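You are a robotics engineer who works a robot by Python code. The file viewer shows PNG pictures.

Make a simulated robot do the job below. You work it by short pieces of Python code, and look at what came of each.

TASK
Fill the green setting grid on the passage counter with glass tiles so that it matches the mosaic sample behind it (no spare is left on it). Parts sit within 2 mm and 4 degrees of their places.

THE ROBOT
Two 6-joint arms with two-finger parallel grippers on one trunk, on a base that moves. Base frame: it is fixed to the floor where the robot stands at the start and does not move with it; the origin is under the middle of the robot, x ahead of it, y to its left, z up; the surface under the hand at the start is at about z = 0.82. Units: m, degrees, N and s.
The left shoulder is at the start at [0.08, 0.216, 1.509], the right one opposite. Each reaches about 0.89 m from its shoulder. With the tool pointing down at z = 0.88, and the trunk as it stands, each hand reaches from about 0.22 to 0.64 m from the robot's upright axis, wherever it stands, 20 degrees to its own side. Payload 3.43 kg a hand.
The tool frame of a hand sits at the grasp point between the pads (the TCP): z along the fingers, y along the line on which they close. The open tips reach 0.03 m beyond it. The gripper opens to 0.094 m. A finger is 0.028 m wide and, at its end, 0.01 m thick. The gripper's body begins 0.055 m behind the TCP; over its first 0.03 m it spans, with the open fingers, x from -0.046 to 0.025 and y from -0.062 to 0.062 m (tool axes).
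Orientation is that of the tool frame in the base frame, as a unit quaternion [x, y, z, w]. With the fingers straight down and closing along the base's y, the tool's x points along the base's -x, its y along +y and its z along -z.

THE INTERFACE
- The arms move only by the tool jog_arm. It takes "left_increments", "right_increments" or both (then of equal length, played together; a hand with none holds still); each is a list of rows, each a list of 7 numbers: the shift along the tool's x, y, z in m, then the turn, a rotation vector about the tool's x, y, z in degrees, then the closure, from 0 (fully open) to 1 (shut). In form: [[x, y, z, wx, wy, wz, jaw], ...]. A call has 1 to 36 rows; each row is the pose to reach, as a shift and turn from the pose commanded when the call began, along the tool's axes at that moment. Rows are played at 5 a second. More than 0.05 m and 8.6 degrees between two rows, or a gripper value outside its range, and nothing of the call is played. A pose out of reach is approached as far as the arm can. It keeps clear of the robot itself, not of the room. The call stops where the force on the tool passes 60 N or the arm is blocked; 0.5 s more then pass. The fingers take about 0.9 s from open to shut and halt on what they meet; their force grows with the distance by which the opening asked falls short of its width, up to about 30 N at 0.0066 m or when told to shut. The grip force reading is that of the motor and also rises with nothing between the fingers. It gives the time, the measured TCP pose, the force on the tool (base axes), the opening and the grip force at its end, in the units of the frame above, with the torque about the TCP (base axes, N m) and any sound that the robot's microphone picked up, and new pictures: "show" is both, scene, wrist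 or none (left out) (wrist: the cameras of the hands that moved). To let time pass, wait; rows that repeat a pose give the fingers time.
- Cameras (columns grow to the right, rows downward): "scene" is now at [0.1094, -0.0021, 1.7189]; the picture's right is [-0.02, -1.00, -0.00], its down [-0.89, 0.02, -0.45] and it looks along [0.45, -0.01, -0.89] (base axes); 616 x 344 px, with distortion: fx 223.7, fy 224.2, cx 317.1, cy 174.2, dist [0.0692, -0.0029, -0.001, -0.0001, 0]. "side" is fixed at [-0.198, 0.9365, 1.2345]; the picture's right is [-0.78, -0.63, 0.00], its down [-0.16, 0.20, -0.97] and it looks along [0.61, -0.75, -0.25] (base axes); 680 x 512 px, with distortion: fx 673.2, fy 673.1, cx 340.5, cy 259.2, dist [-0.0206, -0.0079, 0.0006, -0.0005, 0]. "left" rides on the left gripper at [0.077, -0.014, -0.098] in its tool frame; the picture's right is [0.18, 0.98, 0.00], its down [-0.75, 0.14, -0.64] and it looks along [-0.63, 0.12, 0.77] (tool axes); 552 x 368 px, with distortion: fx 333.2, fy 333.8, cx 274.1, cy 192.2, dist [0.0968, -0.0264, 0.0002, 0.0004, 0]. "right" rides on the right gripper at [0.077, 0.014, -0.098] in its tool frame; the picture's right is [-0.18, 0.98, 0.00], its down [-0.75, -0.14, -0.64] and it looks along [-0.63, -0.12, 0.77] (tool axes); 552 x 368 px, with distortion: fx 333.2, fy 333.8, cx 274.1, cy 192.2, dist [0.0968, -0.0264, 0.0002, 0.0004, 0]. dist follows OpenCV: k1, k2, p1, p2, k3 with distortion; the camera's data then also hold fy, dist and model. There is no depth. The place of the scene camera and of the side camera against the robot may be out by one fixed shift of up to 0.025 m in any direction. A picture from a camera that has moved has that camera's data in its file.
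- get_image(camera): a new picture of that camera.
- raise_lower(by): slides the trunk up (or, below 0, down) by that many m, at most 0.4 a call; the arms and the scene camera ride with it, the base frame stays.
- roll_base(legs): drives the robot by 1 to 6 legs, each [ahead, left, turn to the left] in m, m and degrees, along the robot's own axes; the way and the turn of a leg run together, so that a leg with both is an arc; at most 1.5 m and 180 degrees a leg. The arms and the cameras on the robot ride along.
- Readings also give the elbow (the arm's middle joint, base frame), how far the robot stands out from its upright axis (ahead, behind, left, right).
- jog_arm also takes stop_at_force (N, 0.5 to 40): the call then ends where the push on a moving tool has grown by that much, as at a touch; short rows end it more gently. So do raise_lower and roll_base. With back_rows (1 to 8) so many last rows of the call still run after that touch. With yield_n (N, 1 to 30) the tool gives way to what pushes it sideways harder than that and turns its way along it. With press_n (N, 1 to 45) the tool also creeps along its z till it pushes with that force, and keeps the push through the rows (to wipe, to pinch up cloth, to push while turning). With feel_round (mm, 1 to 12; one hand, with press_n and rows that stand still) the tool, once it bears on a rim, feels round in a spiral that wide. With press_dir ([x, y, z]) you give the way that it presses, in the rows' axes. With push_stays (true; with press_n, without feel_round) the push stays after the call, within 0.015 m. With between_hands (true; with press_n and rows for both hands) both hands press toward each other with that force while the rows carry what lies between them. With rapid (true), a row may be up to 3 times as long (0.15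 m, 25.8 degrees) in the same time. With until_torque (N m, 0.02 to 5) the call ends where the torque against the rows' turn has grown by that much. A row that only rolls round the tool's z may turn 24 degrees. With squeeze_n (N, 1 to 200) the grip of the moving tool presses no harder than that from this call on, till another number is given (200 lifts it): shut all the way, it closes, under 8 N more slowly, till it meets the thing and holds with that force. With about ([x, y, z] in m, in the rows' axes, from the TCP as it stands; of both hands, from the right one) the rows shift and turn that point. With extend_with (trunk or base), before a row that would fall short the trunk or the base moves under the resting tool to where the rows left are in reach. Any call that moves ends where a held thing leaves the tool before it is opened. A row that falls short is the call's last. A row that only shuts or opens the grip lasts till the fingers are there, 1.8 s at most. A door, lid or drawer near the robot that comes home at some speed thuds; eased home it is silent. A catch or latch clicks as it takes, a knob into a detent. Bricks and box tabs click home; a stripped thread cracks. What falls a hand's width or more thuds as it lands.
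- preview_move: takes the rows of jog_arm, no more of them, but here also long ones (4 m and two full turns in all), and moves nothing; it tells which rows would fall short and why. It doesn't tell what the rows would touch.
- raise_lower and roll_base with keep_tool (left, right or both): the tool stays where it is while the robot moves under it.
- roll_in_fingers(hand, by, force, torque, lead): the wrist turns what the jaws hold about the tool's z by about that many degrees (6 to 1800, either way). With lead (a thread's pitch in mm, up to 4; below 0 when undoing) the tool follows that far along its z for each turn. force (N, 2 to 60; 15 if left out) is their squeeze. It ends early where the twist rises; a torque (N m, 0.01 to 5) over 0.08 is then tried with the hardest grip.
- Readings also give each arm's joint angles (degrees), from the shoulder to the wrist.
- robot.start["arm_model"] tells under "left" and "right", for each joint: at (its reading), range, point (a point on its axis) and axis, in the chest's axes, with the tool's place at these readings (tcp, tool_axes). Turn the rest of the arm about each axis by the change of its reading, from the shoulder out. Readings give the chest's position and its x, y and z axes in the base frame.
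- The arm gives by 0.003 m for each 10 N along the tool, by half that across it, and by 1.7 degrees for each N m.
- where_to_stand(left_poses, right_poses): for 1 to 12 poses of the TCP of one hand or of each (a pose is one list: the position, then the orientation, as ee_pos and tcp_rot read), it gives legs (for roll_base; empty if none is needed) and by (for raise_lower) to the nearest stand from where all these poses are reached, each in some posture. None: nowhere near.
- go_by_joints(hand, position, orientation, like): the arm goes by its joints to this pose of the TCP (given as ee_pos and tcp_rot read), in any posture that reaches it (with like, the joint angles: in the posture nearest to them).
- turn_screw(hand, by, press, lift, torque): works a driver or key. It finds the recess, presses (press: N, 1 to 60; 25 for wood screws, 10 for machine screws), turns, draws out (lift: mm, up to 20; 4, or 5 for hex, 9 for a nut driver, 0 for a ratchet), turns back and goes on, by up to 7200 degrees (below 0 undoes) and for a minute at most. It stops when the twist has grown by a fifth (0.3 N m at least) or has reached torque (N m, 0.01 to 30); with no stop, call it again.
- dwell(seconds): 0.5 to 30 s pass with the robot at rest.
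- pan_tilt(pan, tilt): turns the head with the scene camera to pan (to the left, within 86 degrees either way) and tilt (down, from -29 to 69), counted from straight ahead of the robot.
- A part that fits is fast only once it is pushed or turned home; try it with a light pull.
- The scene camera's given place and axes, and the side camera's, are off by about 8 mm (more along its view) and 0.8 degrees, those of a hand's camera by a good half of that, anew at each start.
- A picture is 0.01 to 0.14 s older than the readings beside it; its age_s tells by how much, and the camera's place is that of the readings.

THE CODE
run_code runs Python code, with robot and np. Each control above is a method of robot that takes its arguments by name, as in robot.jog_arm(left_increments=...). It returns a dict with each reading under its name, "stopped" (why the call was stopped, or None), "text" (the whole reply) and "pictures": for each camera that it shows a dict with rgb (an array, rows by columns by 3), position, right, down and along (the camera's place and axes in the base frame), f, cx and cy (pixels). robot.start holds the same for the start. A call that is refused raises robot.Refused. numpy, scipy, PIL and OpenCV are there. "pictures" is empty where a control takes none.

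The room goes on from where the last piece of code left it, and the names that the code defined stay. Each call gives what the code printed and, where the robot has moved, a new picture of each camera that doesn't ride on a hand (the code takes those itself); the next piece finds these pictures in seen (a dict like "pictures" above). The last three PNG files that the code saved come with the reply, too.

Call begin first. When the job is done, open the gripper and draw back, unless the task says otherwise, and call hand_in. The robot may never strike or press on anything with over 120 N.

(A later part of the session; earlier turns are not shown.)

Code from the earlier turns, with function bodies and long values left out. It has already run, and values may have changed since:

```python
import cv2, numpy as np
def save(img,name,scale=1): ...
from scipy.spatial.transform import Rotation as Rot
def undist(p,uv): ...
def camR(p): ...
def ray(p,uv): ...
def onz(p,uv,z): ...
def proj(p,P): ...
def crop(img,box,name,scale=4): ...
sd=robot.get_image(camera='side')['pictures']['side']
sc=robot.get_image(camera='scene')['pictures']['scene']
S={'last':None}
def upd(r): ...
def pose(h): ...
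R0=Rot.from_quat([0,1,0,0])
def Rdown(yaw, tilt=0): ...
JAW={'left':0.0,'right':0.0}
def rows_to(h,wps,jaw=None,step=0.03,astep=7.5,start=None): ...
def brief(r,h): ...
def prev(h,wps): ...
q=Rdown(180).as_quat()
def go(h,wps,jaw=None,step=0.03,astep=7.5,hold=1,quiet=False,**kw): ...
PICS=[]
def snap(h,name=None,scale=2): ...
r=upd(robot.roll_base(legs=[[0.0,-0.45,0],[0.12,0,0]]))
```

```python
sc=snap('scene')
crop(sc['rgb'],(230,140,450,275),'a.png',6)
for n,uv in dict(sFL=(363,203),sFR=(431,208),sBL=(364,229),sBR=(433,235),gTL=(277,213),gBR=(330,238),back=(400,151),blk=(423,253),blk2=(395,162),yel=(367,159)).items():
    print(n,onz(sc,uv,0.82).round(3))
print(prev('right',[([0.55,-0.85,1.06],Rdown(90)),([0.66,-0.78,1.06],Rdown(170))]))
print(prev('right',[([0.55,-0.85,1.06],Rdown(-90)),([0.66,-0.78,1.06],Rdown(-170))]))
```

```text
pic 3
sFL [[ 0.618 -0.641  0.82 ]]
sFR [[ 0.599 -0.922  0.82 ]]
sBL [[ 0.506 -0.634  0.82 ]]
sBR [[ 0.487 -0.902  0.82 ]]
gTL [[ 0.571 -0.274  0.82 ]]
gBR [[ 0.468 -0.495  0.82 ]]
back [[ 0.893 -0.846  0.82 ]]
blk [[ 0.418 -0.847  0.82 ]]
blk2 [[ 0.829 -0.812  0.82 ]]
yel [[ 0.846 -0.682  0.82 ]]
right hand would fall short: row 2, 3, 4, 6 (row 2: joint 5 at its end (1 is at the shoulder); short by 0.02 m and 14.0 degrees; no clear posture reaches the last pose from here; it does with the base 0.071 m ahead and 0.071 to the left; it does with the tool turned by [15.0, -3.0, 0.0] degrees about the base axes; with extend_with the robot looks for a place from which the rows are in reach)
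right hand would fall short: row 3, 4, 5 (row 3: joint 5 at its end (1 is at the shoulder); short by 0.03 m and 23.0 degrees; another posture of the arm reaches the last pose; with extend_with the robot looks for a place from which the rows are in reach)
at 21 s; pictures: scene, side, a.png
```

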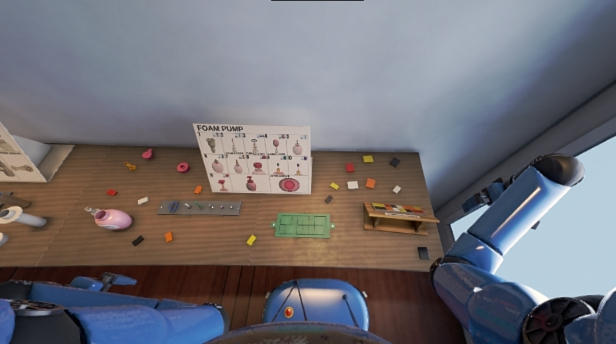

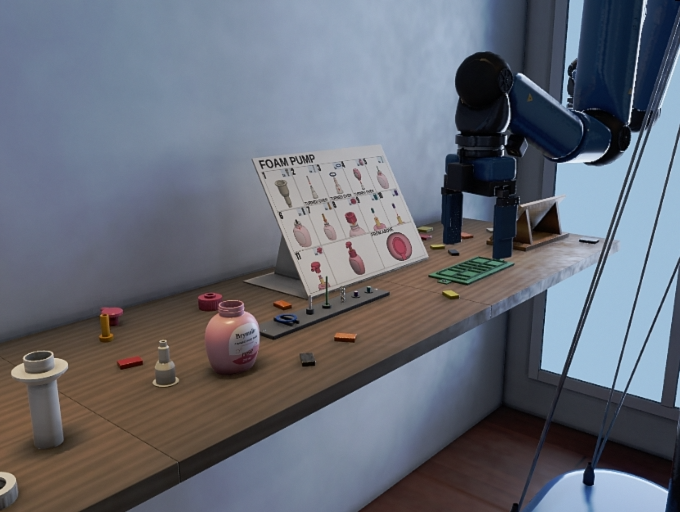

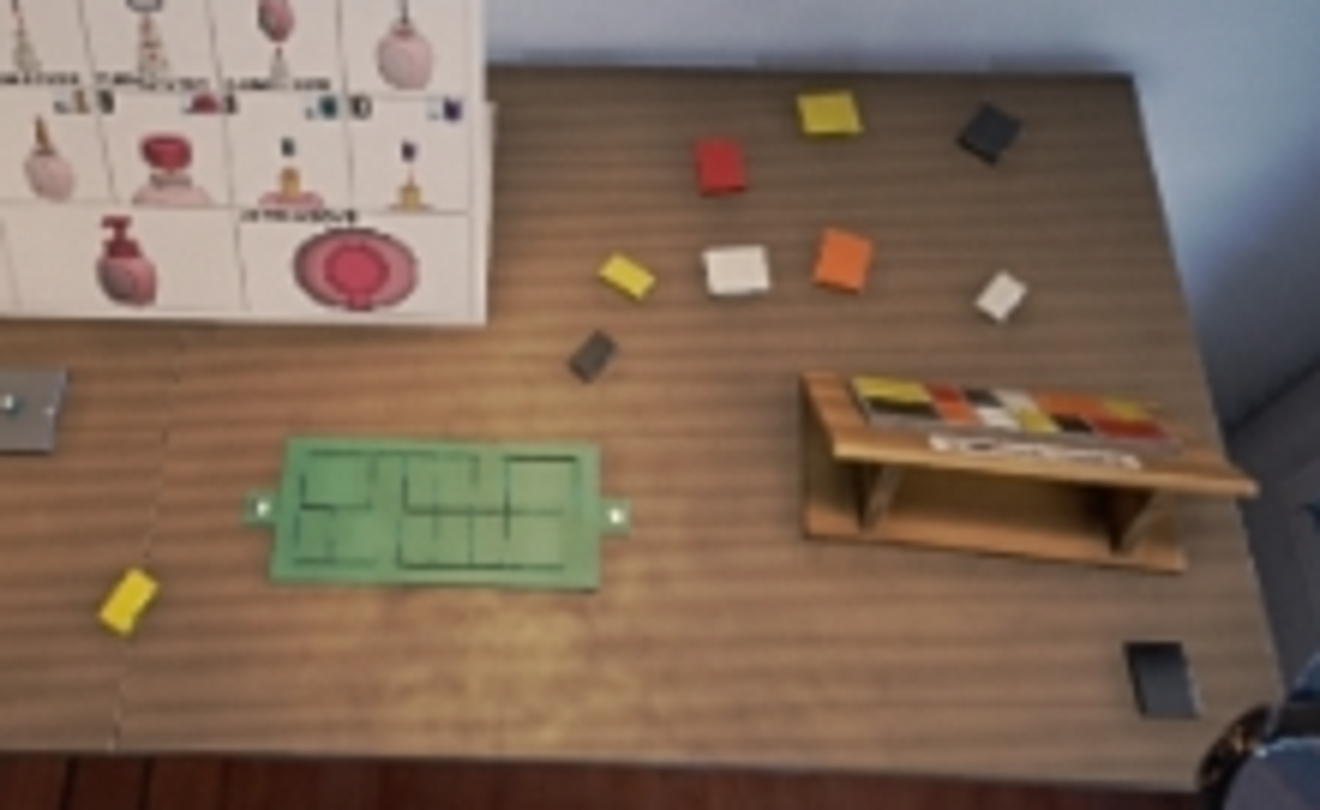

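```python
go('right',[([0.55,-0.9,1.04],Rdown(-60)),([0.61,-0.79,1.05],Rdown(-173))])
snap('right','a.png')
go('right',[([0.67,-0.79,1.04],Rdown(-173))])
snap('right','b.png')
```

```text
right t 26.5 pos [ 0.6099 -0.7887  1.051 ] ypr [-1.7323e+02  2.3000e-01  1.0000e-02] F [0.7, 0.4, 0.0] w 0.0939 g 0.0 q [18.3, 12.7, 0.0, 100.8, 0.1, -113.3, 155.5] stopped None
pic 4
right t 27.8 pos [ 0.6711 -0.7911  1.0415] ypr [-1.73e+02 -3.40e-01 -1.40e-01] F [0.9, -0.7, 0.0] w 0.0939 g 0.0 q [16.1, 21.7, 0.0, 85.8, 0.0, -107.7, 157.3] stopped None
pic 5
at 28 s; pictures: scene, side, a.png, b.png
```

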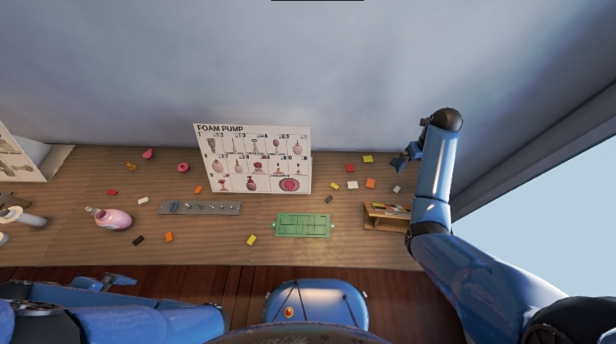

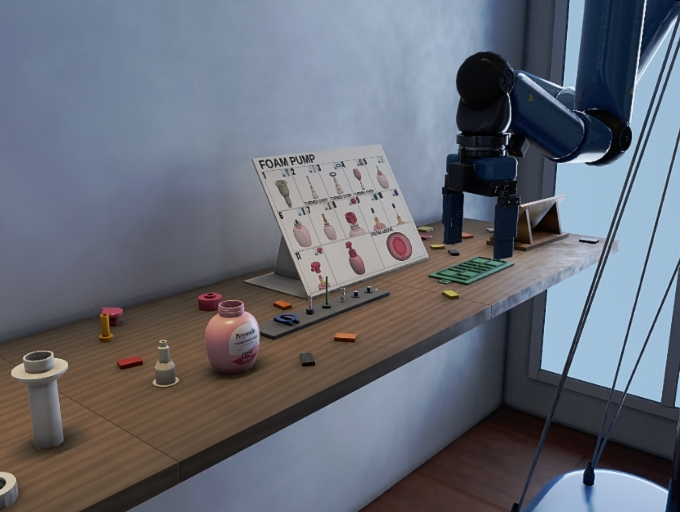

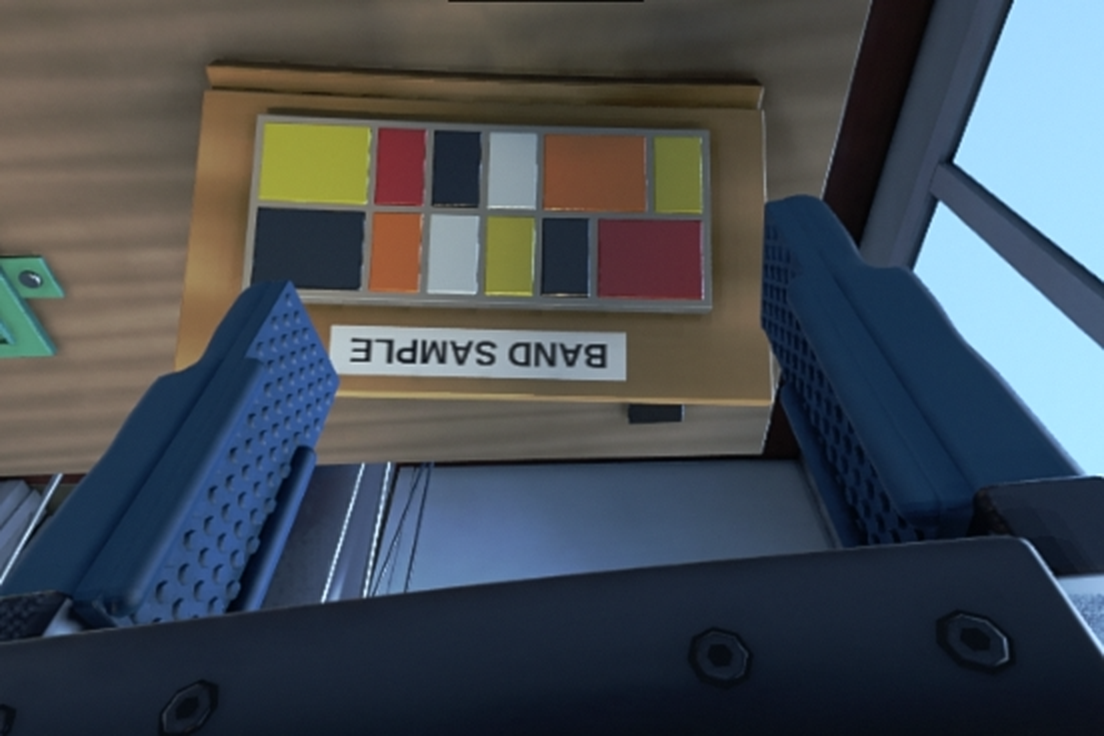

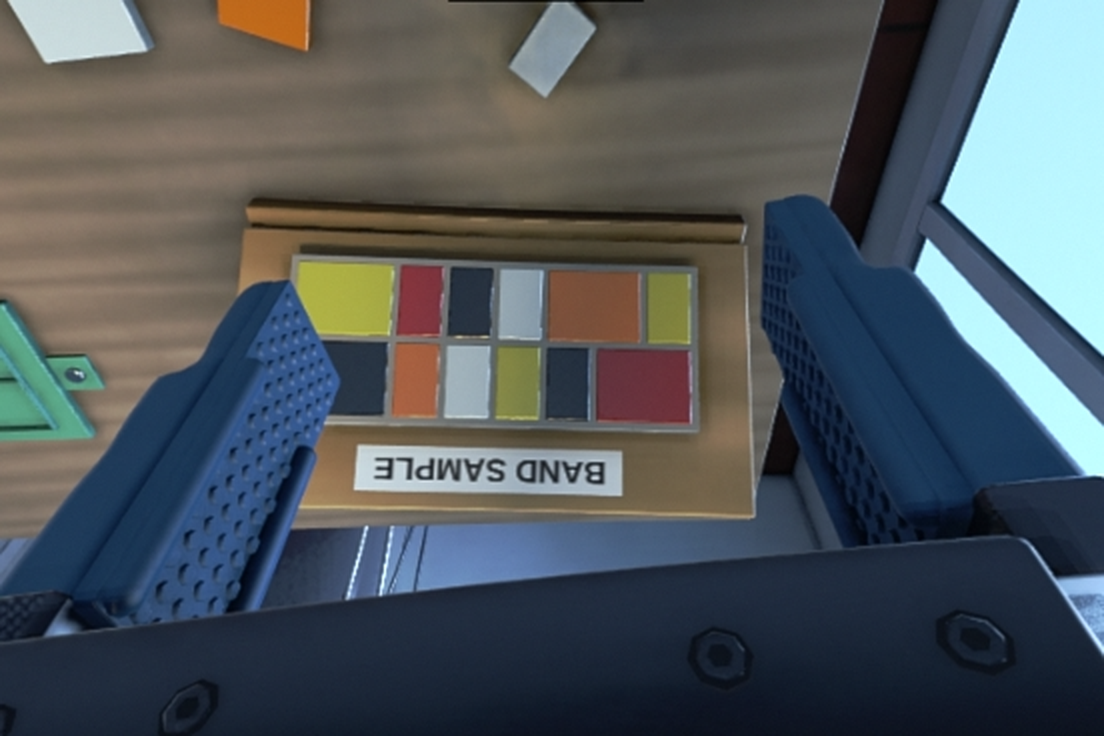

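```python
def tri(obs):
    A=np.zeros((3,3));b=np.zeros(3)
    for p,uv in obs:
        d=ray(p,uv)[0]; M=np.eye(3)-np.outer(d,d); A+=M; b+=M@p['position']
    return np.linalg.solve(A,b)
print('poster TR',tri([(sc,(311,126)),(sd,(383,146))]).round(3),'TL',tri([(sc,(193,124)),(sd,(252,158))]).round(3))
print('poster BR',tri([(sc,(311,194)),(sd,(428,260))]).round(3),'BL',tri([(sc,(212,192)),(sd,(308,298))]).round(3))
print('stand top L',tri([(sc,(369,216)),(sd,(521,206))]).round(3),'R',tri([(sc,(439,221)),(sd,(565,195))]).round(3))
crop(np.ascontiguousarray(PICS[4]['rgb'][::-1,::-1]),(170,160,450,330),'c.png',4)
go('right',[([0.58,-0.62,1.03],Rdown(-90)),([0.52,-0.40,1.0],Rdown(0))])
snap('right','a.png')
go('right',[([0.52,-0.40,0.92],Rdown(0))])
snap('right','b.png')
```

```text
poster TR [ 0.784 -0.426  1.097] TL [ 0.795 -0.003  1.097]
poster BR [ 0.641 -0.421  0.826] BL [0.649 0.003 0.835]
stand top L [ 0.505 -0.635  0.942] R [ 0.488 -0.878  0.941]
right t 33.0 pos [ 0.5163 -0.4015  0.9975] ypr [ 0.23 -0.23 -0.12] F [-0.8, 0.2, 0.4] w 0.0939 g 0.0 q [-39.6, 8.1, 0.0, 97.2, -0.2, -105.2, 39.7] stopped None
SHORT 0.004710626285325552 time: 33.0
left_ee_pos: [0.2621, 0.0759, 1.0282]
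left_tcp_rot: [-0.578, 0.816, 0.0, -0.003]
left_force: [0.2, -0.1, 0.1]
left_torque: [-0.01, 0.03, 0.0]
left_width: 0.0942
left_gripper_force: 0.0
left_joint angles: [78.7, -5.1, 0.0, 118.0, -0.1, -113.1, -8.5]
left_elbow: [0.2056, -0.2257, 1.1461]
right_ee_pos: [0.5163, -0.4015, 0.9975]
right_tcp_rot: [-0.002, 1.0, -0.001, 0.002]
right_force: [-0.8
pic 6
right t 34.2 pos [ 0.5205 -0.3991  0.9194] ypr [ 0.11 -0.23 -0.  ] F [-0.7, -0.9, 0.0] w 0.0939 g 0.0 q [-39.4, 8.3, 0.0, 83.0, -0.1, -91.1, 39.6] stopped None
pic 7
at 34 s; pictures: scene, side, c.png, a.png, b.png
```

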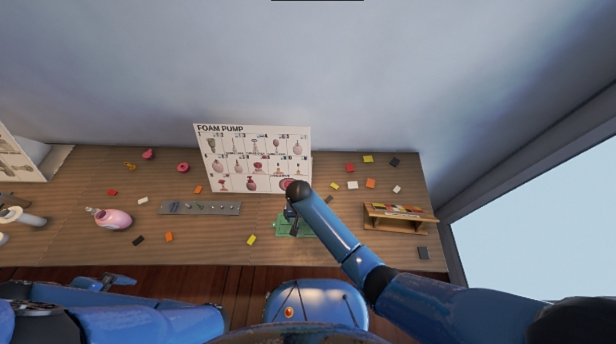

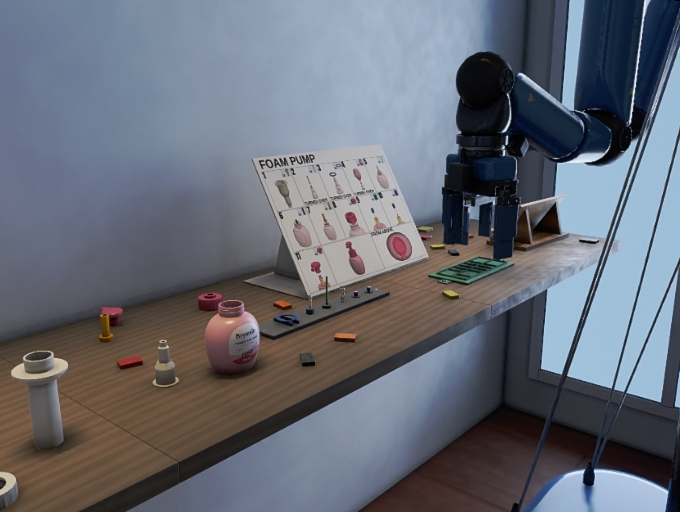

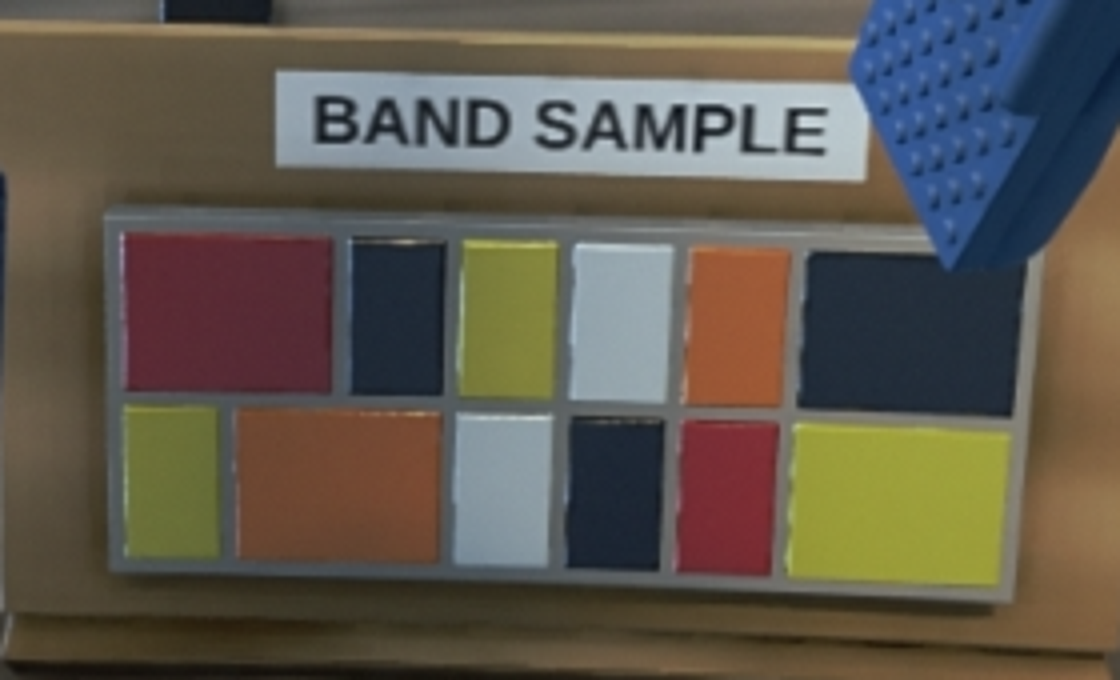

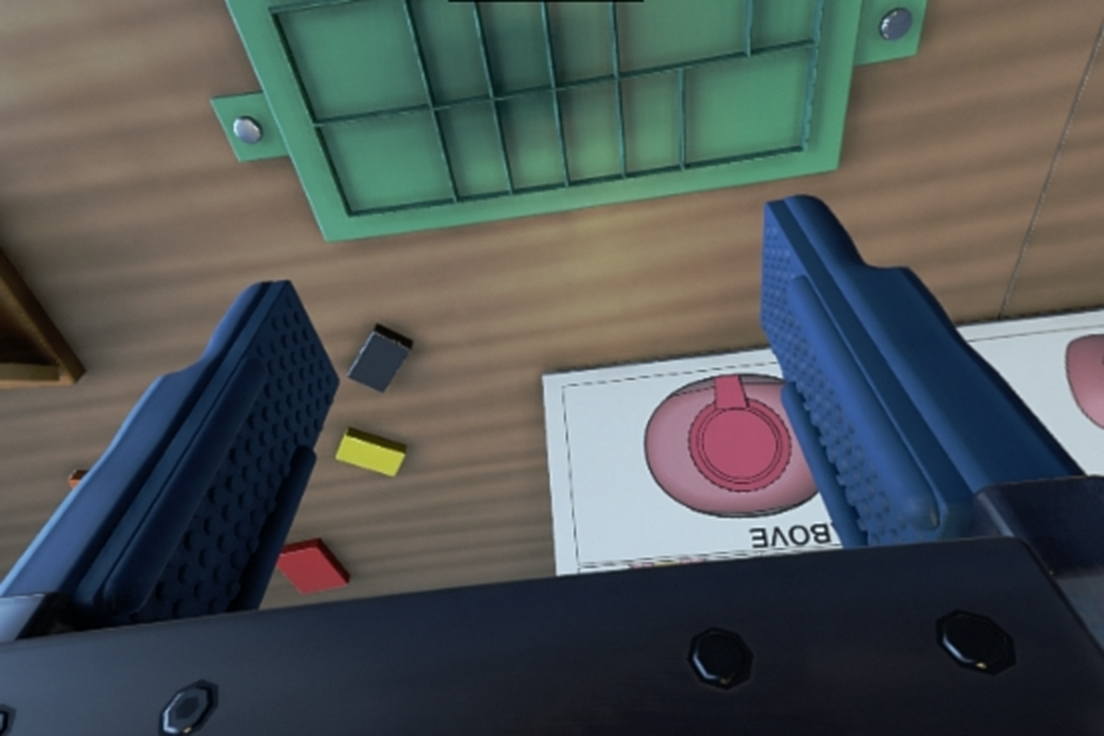

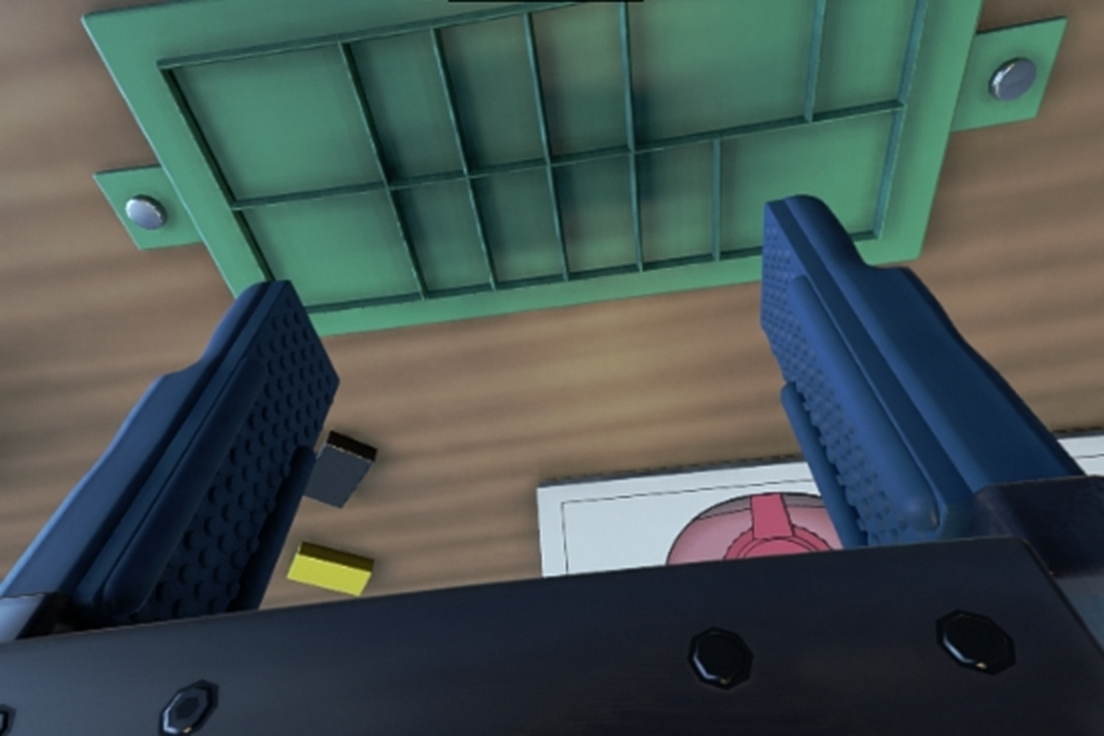

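```python
def settle(t=0.5):
    return upd(robot.dwell(seconds=t))
def look(h,p,R,name=None,jaw=None,via=[]):
    go(h,via+[(p,R)],jaw=jaw,quiet=True,hold=2); r=settle(); brief(r,h)
    return snap(h,name)
def go(h,wps,jaw=None,step=0.03,astep=7.5,hold=2,quiet=False,**kw):
    if jaw is not None: JAW[h]=jaw
    rows=rows_to(h,wps,step=step,astep=astep)
    rows+= [rows[-1]]*hold
    assert len(rows)<=36,len(rows)
    r=upd(robot.jog_arm(**{h+'_increments':rows},**kw))
    if not quiet or r['stopped']: brief(r,h)
    err=np.linalg.norm(np.array(r[h+'_ee_pos'])-np.array(wps[-1][0]))
    if 'out of reach' in r['text'] or (err>0.006 and not r['stopped']):
        msg=[l for l in r['text'].split('\n') if 'reach' in l]
        raise RuntimeError('SHORT %.4f %s'%(err,msg))
    return r
def sheet(idx,name,cols=2,scale=1.4):
    ims=[PICS[i]['rgb'] for i in idx]
    while len(ims)%cols: ims.append(np.zeros_like(ims[0]))
    save(np.vstack([np.hstack(ims[i:i+cols]) for i in range(0,len(ims),cols)]),name,scale)
n0=len(PICS)
look('right',[0.50,-0.39,0.94],Rdown(10))
look('right',[0.47,-0.39,1.0],Rdown(10))
look('right',[0.52,-0.42,0.96],Rdown(60))
look('right',[0.52,-0.43,0.97],Rdown(100))
look('right',[0.52,-0.36,0.94],Rdown(-40))
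look('right',[0.52,-0.35,0.97],Rdown(-80))
look('right',[0.53,-0.38,0.95],Rdown(-130))
look('right',[0.54,-0.39,0.94],Rdown(-130))
sheet(range(n0,n0+4),'a.png'); sheet(range(n0+4,n0+8),'b.png')
```

```text
right t 35.8 pos [ 0.4998 -0.3894  0.9404] ypr [9.64 0.11 0.01] F [0.2, -1.0, 1.1] w 0.0939 g 0.1 q [-42.4, 6.9, 0.0, 88.4, 0.0, -95.4, 33.3] stopped None
pic 8
right t 37.3 pos [ 0.469  -0.3894  0.9991] ypr [1.01e+01 1.10e-01 1.00e-02] F [0.2, 0.6, 0.5] w 0.0939 g 0.0 q [-45.5, 4.1, 0.0, 102.6, 0.1, -106.8, 35.9] stopped None
pic 9
right t 39.7 pos [ 0.521  -0.4218  0.9614] ypr [6.0e+01 4.0e-02 1.6e-01] F [0.5, 0.4, 0.3] w 0.0939 g 0.0 q [-36.8, 6.2, 0.0, 93.0, 0.2, -99.3, -22.7] stopped None
pic 10
right t 42.1 pos [ 0.5195 -0.4294  0.971 ] ypr [99.98 -0.24 -0.1 ] F [-0.4, 0.6, 0.0] w 0.0939 g 0.0 q [-36.0, 5.3, 0.0, 95.9, 0.1, -100.9, -63.5] stopped None
pic 11
right t 47.1 pos [ 0.5206 -0.3602  0.9385] ypr [-3.988e+01 -2.500e-01 -3.000e-02] F [-0.1, 0.7, -0.7] w 0.0939 g 0.0 q [-43.6, 12.5, 0.0, 80.8, -0.3, -93.3, 83.8] stopped None
pic 12
right t 49.4 pos [ 0.5198 -0.3507  0.971 ] ypr [-8.002e+01 -1.000e-02  1.600e-01] F [-0.2, -0.6, 0.4] w 0.0939 g 0.2 q [-44.3, 13.6, 0.0, 85.1, 0.0, -98.6, 124.7] stopped None
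pic 13
right t 52.0 pos [ 0.5311 -0.3787  0.9499] ypr [-1.2984e+02  5.0000e-02 -1.0000e-01] F [-0.4, -0.8, 0.5] w 0.0939 g 0.0 q [-40.5, 11.5, 0.0, 83.9, 0.2, -95.4, 170.8] stopped None
pic 14
right t 53.1 pos [ 0.5398 -0.3914  0.94  ] ypr [-1.2984e+02  5.0000e-02 -1.0000e-01] F [0.0, -0.2, 0.0] w 0.0939 g 0.1 q [-38.5, 11.4, 0.0, 82.4, 0.2, -93.8, 168.8] stopped None
pic 15
at 53 s; pictures: scene, side, a.png, b.png
```

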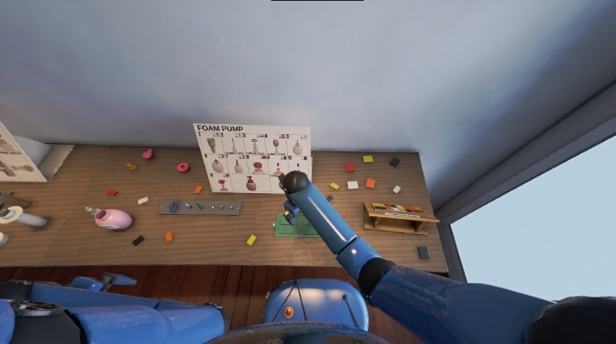

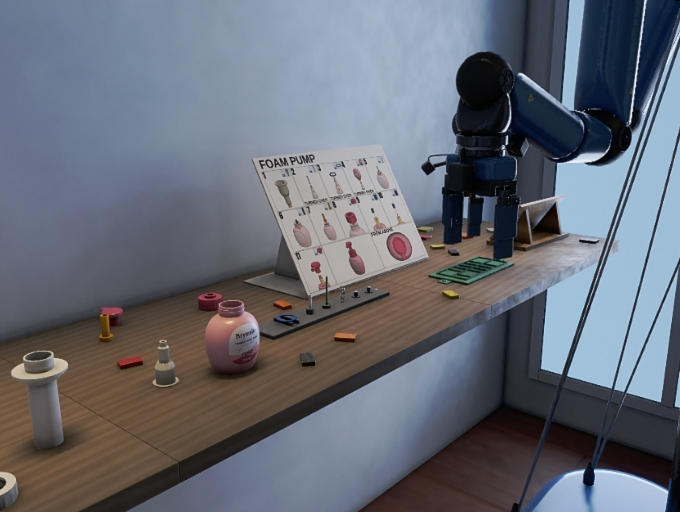

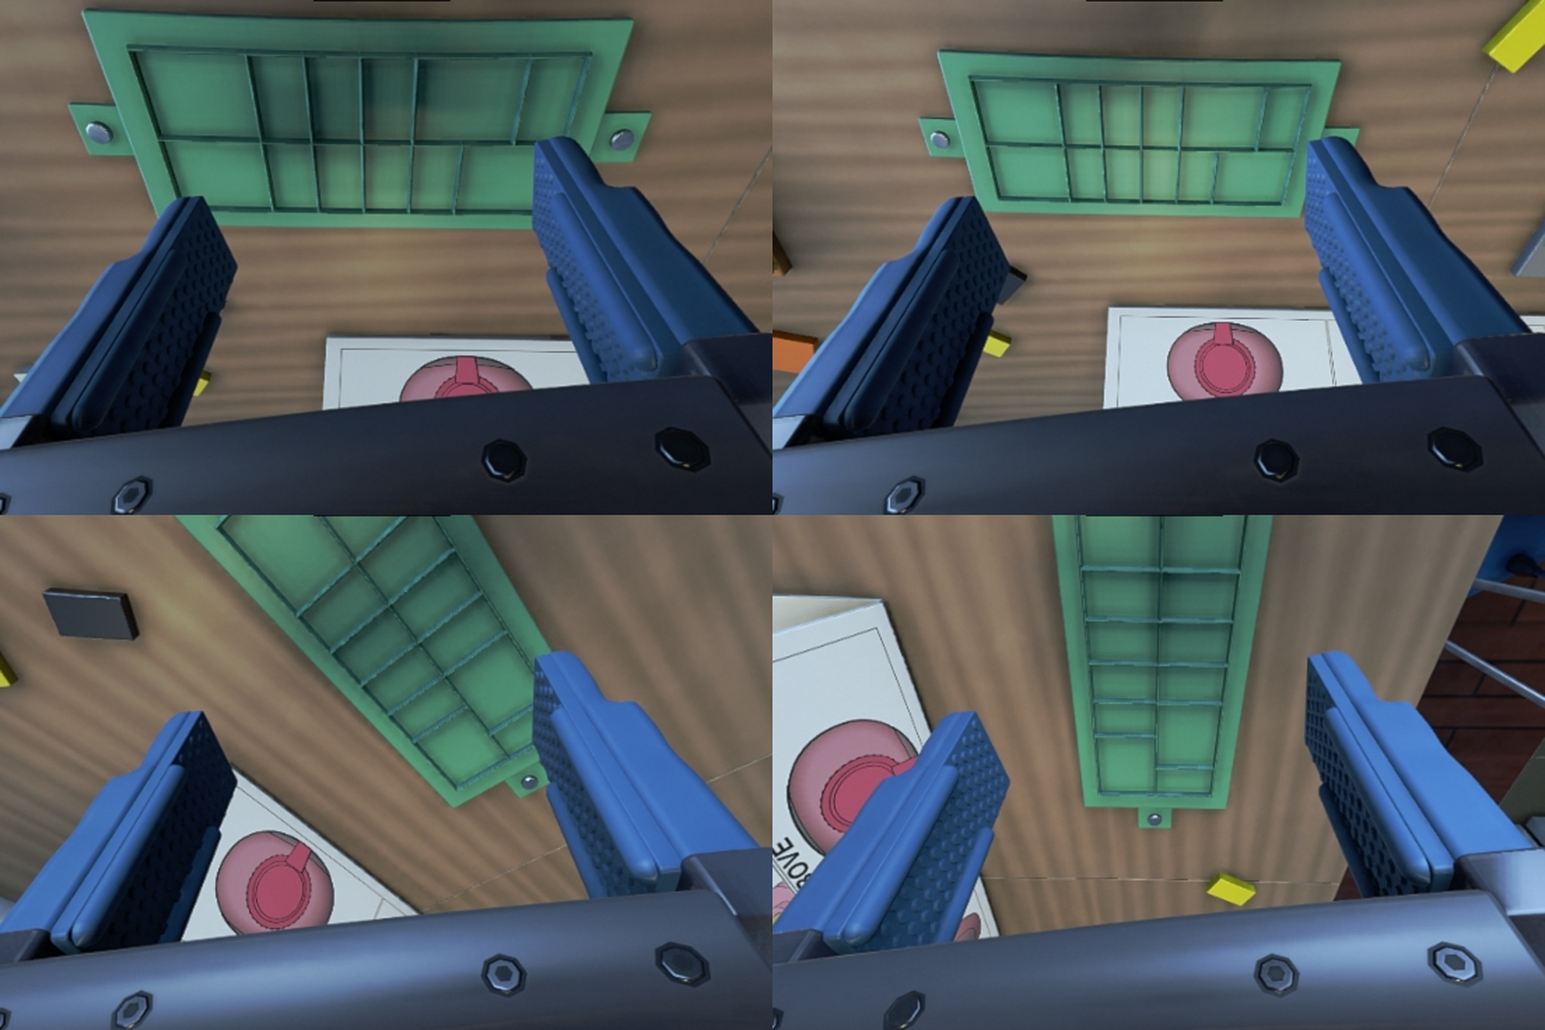

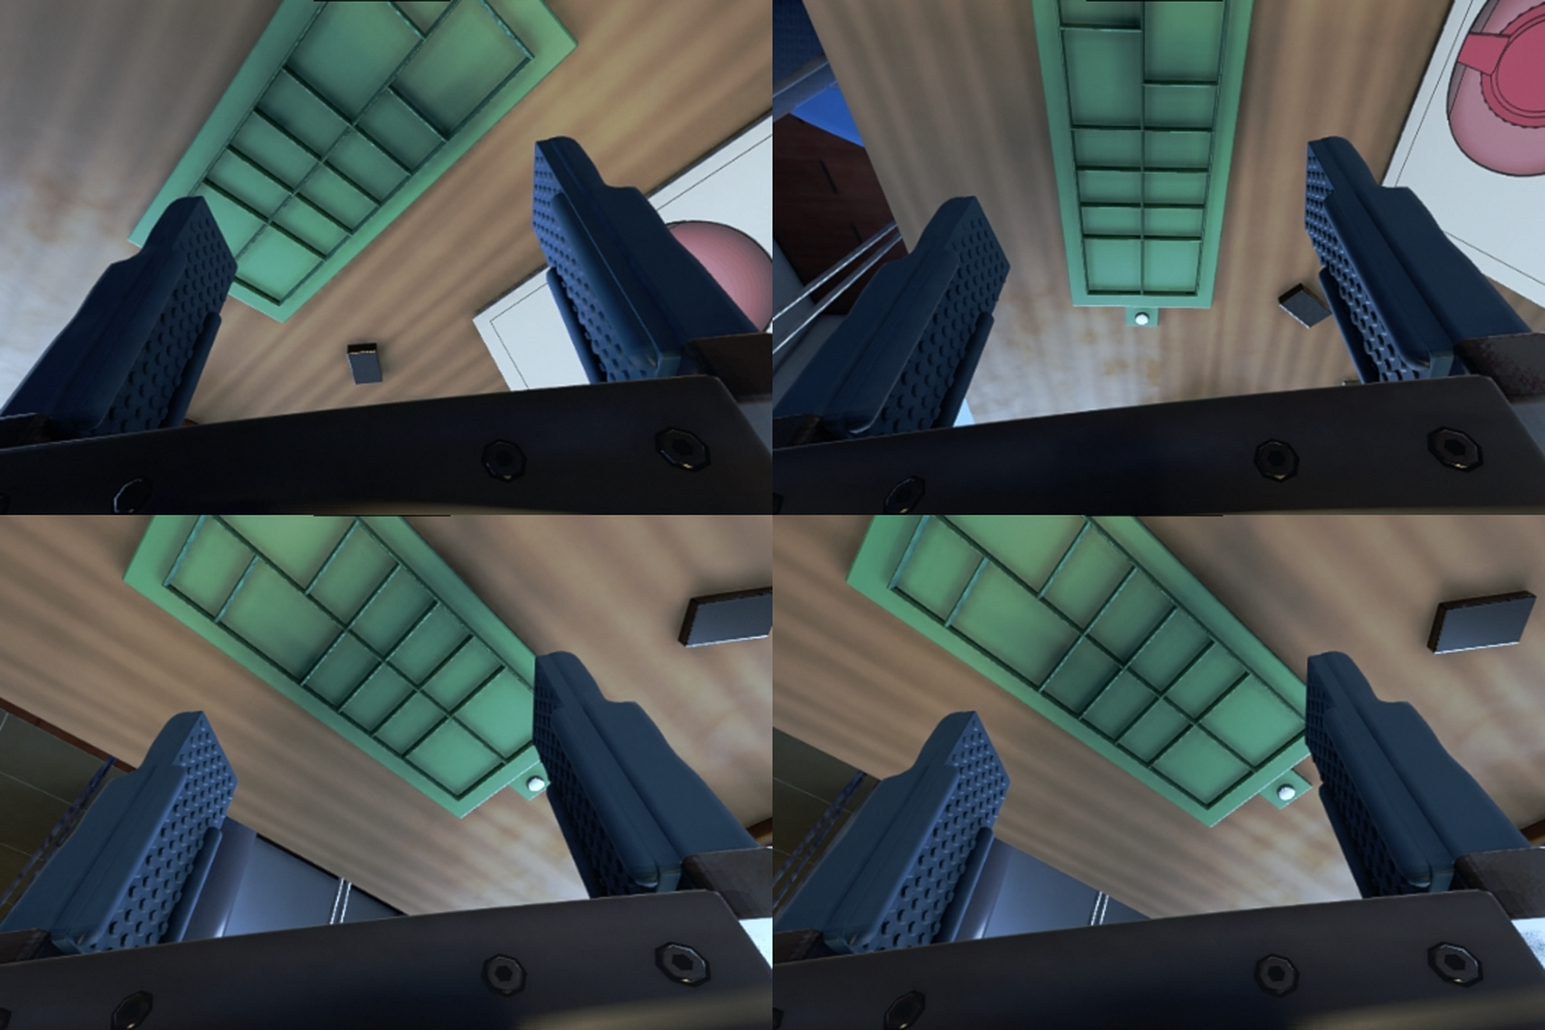

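```python
from scipy.optimize import least_squares
raw={8:dict(nr=(83,10),nl=(634,19),sR=(98,132),sL=(621,140),c2=(259,142),c3=(311,143),c4=(362,144),c5=(414,144)),
9:dict(nr=(937,51),nl=(1341,62),fr=(976,212),fl=(1302,217),sR=(939,140),c2=(1064,147),c3=(1103,148),c4=(1142,149),c5=(1180,150)),
10:dict(fl=(455,807),sL=(529,781),c2=(357,561),c3=(390,606),c4=(417,644),c5=(442,677)),
11:dict(fl=(1084,807),nl=(1226,809),sL=(1155,819),c2=(1160,569),c3=(1160,620),c4=(1159,663),c5=(1158,702)),
12:dict(fl=(577,43),fr=(282,322),nr=(129,240),c5=(354,124),c4=(324,161),c3=(296,193),c2=(271,222)),
13:dict(nr=(1072,306),fr=(1211,308),sR=(1141,319),c5=(1144,129),c4=(1143,170),c3=(1143,206),c2=(1143,238)),
14:dict(nl=(122,579),nr=(461,818),sR=(535,784),c5=(347,629),c4=(385,661),c3=(419,689),c2=(450,715)),
15:dict(nl=(846,578),nr=(1211,826),sR=(1287,793),c5=(1085,632),c4=(1126,666),c3=(1163,696),c2=(1196,723))}
obs=[]
for i,d in raw.items():
    for k,(u,v) in d.items():
        u=(u+.5)/1.4-.5; v=(v+.5)/1.4-.5
        obs.append((i,k,np.array([u%552,v%368])))
# nominal mount
ms=[];Rs=[]
for i in range(8,16):
    p=PICS[i]; ms.append(p['R'].inv().apply(p['position']-p['tcp'])); Rs.append(p['R'].inv()*Rot.from_matrix(camR(p)))
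print(np.array(ms).round(4)); MNT={'right':(np.mean(ms,0),Rot.concatenate(Rs).mean())}
print(MNT['right'][0],MNT['right'][1].as_matrix().T.round(4))
CAL={'right':np.zeros(6),'left':np.zeros(6)}
def cor(p,c=None):
    c=CAL[p['cam']] if c is None else c
    M=camR(p); q=dict(p); q['position']=p['position']+M@c[:3]
    M2=M@Rot.from_rotvec(c[3:6]).as_matrix()
    q['right'],q['down'],q['along']=M2.T
    return q
keys=sorted({k for _,k,_ in obs})
P0=np.array([tri([(PICS[i],uv) for i,kk,uv in obs if kk==k]) for k in keys])
def res(x):
    P=x[6:].reshape(-1,3); cs={i:cor(PICS[i],x[:6]) for i in raw}
    return np.concatenate([proj(cs[i],P[keys.index(k)])[0]-uv for i,k,uv in obs]+[x[:3]/0.005*0.5,x[3:6]/0.008*0.5])
x0=np.r_[np.zeros(6),P0.ravel()]
print('before',np.sqrt(np.mean(res(x0)**2)))
s=least_squares(res,x0,x_scale=0.001)
print('after',np.sqrt(np.mean(s.fun**2)),s.x[:3]*1000,np.degrees(s.x[3:6]))
for k,P in zip(keys,s.x[6:].reshape(-1,3)): print(k,P.round(4))
for i in raw: print(i,np.array([s.fun[2*j:2*j+2] for j,o in enumerate(obs) if o[0]==i]).mean(0).round(2))
CAL['right']=s.x[:6].copy()
cov=np.linalg.inv(s.jac.T@s.jac)*np.mean(s.fun**2); print(np.sqrt(np.diag(cov))[:9]*1000)
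```

```text
[[ 0.0755  0.0146 -0.0986]
 [ 0.0757  0.0136 -0.0993]
 [ 0.0771  0.0155 -0.0984]
 [ 0.0775  0.0147 -0.0989]
 [ 0.078   0.0139 -0.0983]
 [ 0.0768  0.0139 -0.0978]
 [ 0.0754  0.015  -0.0964]
 [ 0.0764  0.0153 -0.0968]]
[ 0.0765447   0.01457191 -0.09806278] [[-1.840e-01  9.829e-01  9.000e-04]
 [-7.540e-01 -1.406e-01 -6.417e-01]
 [-6.306e-01 -1.187e-01  7.670e-01]]
before 3.1119648134269475
after 0.9484806628344084 [-0.41025675 -5.13657047  7.90446865] [ 0.66798006  1.17796843 -1.06698744]
c2 [ 0.516  -0.4429  0.8216]
c3 [ 0.5162 -0.4192  0.8222]
c4 [ 0.5164 -0.396   0.8222]
c5 [ 0.5166 -0.3724  0.8219]
fl [ 0.5642 -0.2885  0.8198]
fr [ 0.5646 -0.5061  0.8178]
nl [ 0.4681 -0.2877  0.8185]
nr [ 0.4671 -0.5033  0.8191]
sL [ 0.516  -0.2778  0.8208]
sR [ 0.5155 -0.5162  0.8196]
8 [ 0.77 -1.45]
9 [-0.15 -0.52]
10 [-0.49  0.26]
11 [-1.4   0.31]
12 [0.08 0.86]
13 [ 1.03 -0.24]
14 [0.29 0.06]
15 [-0.37  1.14]
[0.86061079 6.0232634  7.17387421 3.07083024 4.08777338 5.71886823
 0.41886823 0.43037507 9.44823737]
at 53 s; pictures: none, as the robot has not moved
```

```python
mR=MNT['right'][1]; mp=np.array([0.077,0.014,-0.098])
def fromtcp(p):
    q=dict(p); q['position']=p['tcp']+p['R'].apply(mp); M=(p['R']*mR).as_matrix(); q['right'],q['down'],q['along']=M.T; return q
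for i in range(8,16):
    p=PICS[i]; q=fromtcp(p)
    print(i,((p['position']-q['position'])*1000).round(1),(Rot.from_matrix(camR(p))*Rot.from_matrix(camR(q)).inv()).as_rotvec(degrees=True).round(2),p['age_s'])
def res2(x):
    P=x[6:].reshape(-1,3); cs={i:cor(fromtcp(PICS[i]),x[:6]) for i in raw}
    return np.concatenate([proj(cs[i],P[keys.index(k)])[0]-uv for i,k,uv in obs]+[x[:3]/0.005*0.5,x[3:6]/0.008*0.5])
s2=least_squares(res2,x0,x_scale=0.001)
print('after',np.sqrt(np.mean(s2.fun**2)),s2.x[:3]*1000,np.degrees(s2.x[3:6]))
for i in raw: print(i,np.array([s2.fun[2*j:2*j+2] for j,o in enumerate(obs) if o[0]==i]).mean(0).round(2))
for k in range(3):
    r=settle(); brief(r,'right'); p=robot.get_image(camera='right')['pictures']['right']; print(p['position'],p['along'],r['chest position'],r['chest axes'],r['robot x, y, heading'])
```

```text
8 [1.4 0.9 0.6] [-0.   -0.02 -0.05] 0.022
9 [ 1.4 -0.2  1.3] [ 0.03  0.03 -0.01] 0.041
10 [-1.3  0.7  0.4] [-0.04 -0.02 -0.1 ] 0.045
11 [-0.7 -0.6  0.9] [-0.03  0.08  0.02] 0.049
12 [-0.8  0.6  0.3] [0.06 0.01 0.07] 0.04
13 [-0.1 -0.2 -0.2] [0.03 0.03 0.15] 0.027
14 [-0.3 -1.9 -1.6] [-0.    0.04 -0.04] 0.047
15 [ 0.6 -1.3 -1.2] [-0.03  0.09 -0.03] 0.032
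after 0.8625607992928664 [ 2.96901352  2.61526039 -1.60802103] [ 0.74230054  0.29587312 -0.09548493]
8 [1.02 0.03]
9 [-0.32  0.82]
10 [-0.18 -0.76]
11 [-0.83 -0.14]
12 [-0.8  -0.49]
13 [ 0.85 -0.85]
14 [0.1  0.21]
15 [-0.16  0.85]
right t 53.6 pos [ 0.5397 -0.3913  0.94  ] ypr [-1.2984e+02  5.0000e-02 -1.0000e-01] F [-0.3, 0.1, 0.8] w 0.0939 g 0.0 q [-38.5, 11.3, 0.0, 82.4, 0.2, -93.8, 168.8] stopped None
[ 0.6005 -0.3426  1.0368] [-0.4973 -0.407  -0.7662] [0.1267, -0.4456, 1.5076] [[1.0, 0.0078, -0.0001], [-0.0078, 1.0, -0.0002], [0.0001, 0.0002, 1.0]] [0.1272, -0.4447, 0.1]
right t 54.1 pos [ 0.5397 -0.3914  0.94  ] ypr [-1.2984e+02  5.0000e-02 -1.0000e-01] F [-0.7, 0.4, 0.4] w 0.0939 g 0.2 q [-38.5, 11.3, 0.0, 82.4, 0.2, -93.8, 168.8] stopped None
[ 0.6005 -0.3427  1.0368] [-0.4974 -0.4069 -0.7662] [0.1267, -0.4457, 1.5076] [[1.0, 0.0078, -0.0001], [-0.0078, 1.0, -0.0001], [0.0001, 0.0001, 1.0]] [0.1272, -0.4447, 0.1]
right t 54.6 pos [ 0.5398 -0.3914  0.94  ] ypr [-1.2984e+02  5.0000e-02 -1.0000e-01] F [-0.1, -0.5, 0.2] w 0.0939 g 0.0 q [-38.5, 11.4, 0.0, 82.4, 0.2, -93.8, 168.8] stopped None
[ 0.6005 -0.3427  1.0368] [-0.4974 -0.4069 -0.7662] [0.1267, -0.4458, 1.5076] [[1.0, 0.0078, -0.0001], [-0.0078, 1.0, -0.0001], [0.0001, 0.0001, 1.0]] [0.1272, -0.4447, 0.1]
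at 55 s; pictures: scene, side
```

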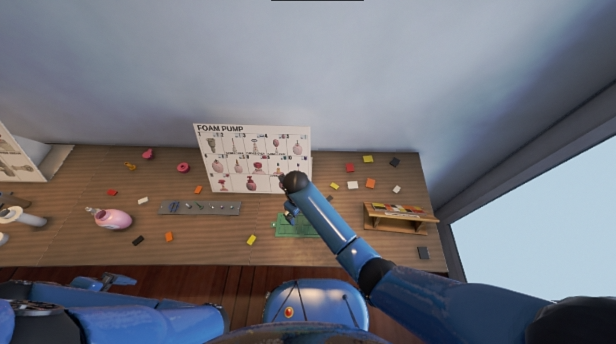

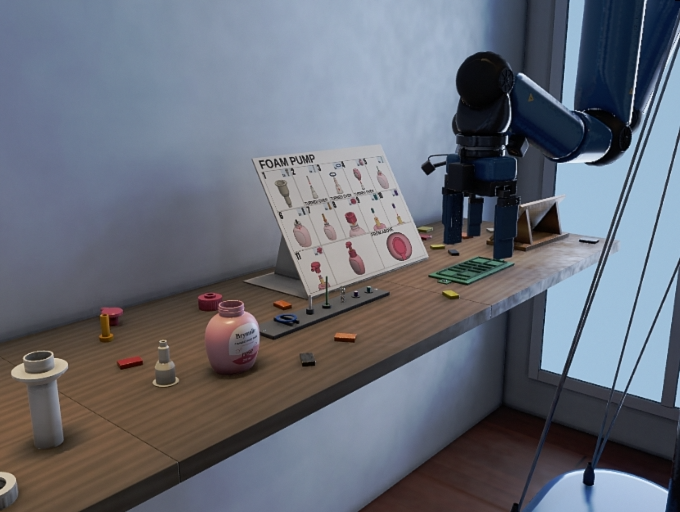

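```python
n0=len(PICS)
look('right',[0.516,-0.395,0.875],Rdown(-90),via=[([0.52,-0.39,0.93],Rdown(-90))],jaw=0.0)
look('right',[0.516,-0.395,0.865],Rdown(-90),jaw=0.6)
save(PICS[-1]['rgb'],'a.png',2.5)
look('right',[0.516,-0.395,0.865],Rdown(0),jaw=0.6)
save(PICS[-1]['rgb'],'b.png',2.5)
look('right',[0.516,-0.395,0.875],Rdown(0),jaw=1.0)
settle(1.0);snap('right')
save(PICS[-1]['rgb'],'c.png',2.5)
```

```text
right t 57.2 pos [ 0.516  -0.3946  0.8743] ypr [-9.049e+01 -2.400e-01 -8.000e-02] F [0.2, 0.5, 0.3] w 0.0939 g 0.1 q [-40.4, 9.8, 0.0, 72.8, -0.2, -82.7, 131.4] stopped None
pic 16
right t 58.8 pos [ 0.516  -0.3959  0.8655] ypr [-89.6    0.16   0.  ] F [-0.4, -0.2, -0.7] w 0.0379 g 0.0 q [-40.1, 10.0, 0.0, 70.7, 0.2, -80.6, 130.2] stopped None
pic 17
right t 62.3 pos [ 0.5141 -0.3942  0.8649] ypr [-0.11  0.23 -0.  ] F [0.0, -0.2, 0.4] w 0.0379 g 0.1 q [-40.4, 10.2, 0.0, 70.4, 0.2, -80.7, 40.9] stopped None
pic 18
right t 63.5 pos [ 0.517  -0.3943  0.8743] ypr [ 0.   -0.34  0.  ] F [0.4, 0.1, -0.4] w 0.0001 g 23.2 q [-40.4, 9.6, 0.0, 73.2, -0.2, -82.5, 40.9] stopped None
pic 19
pic 20
at 64 s; pictures: scene, side, a.png, b.png, c.png
```

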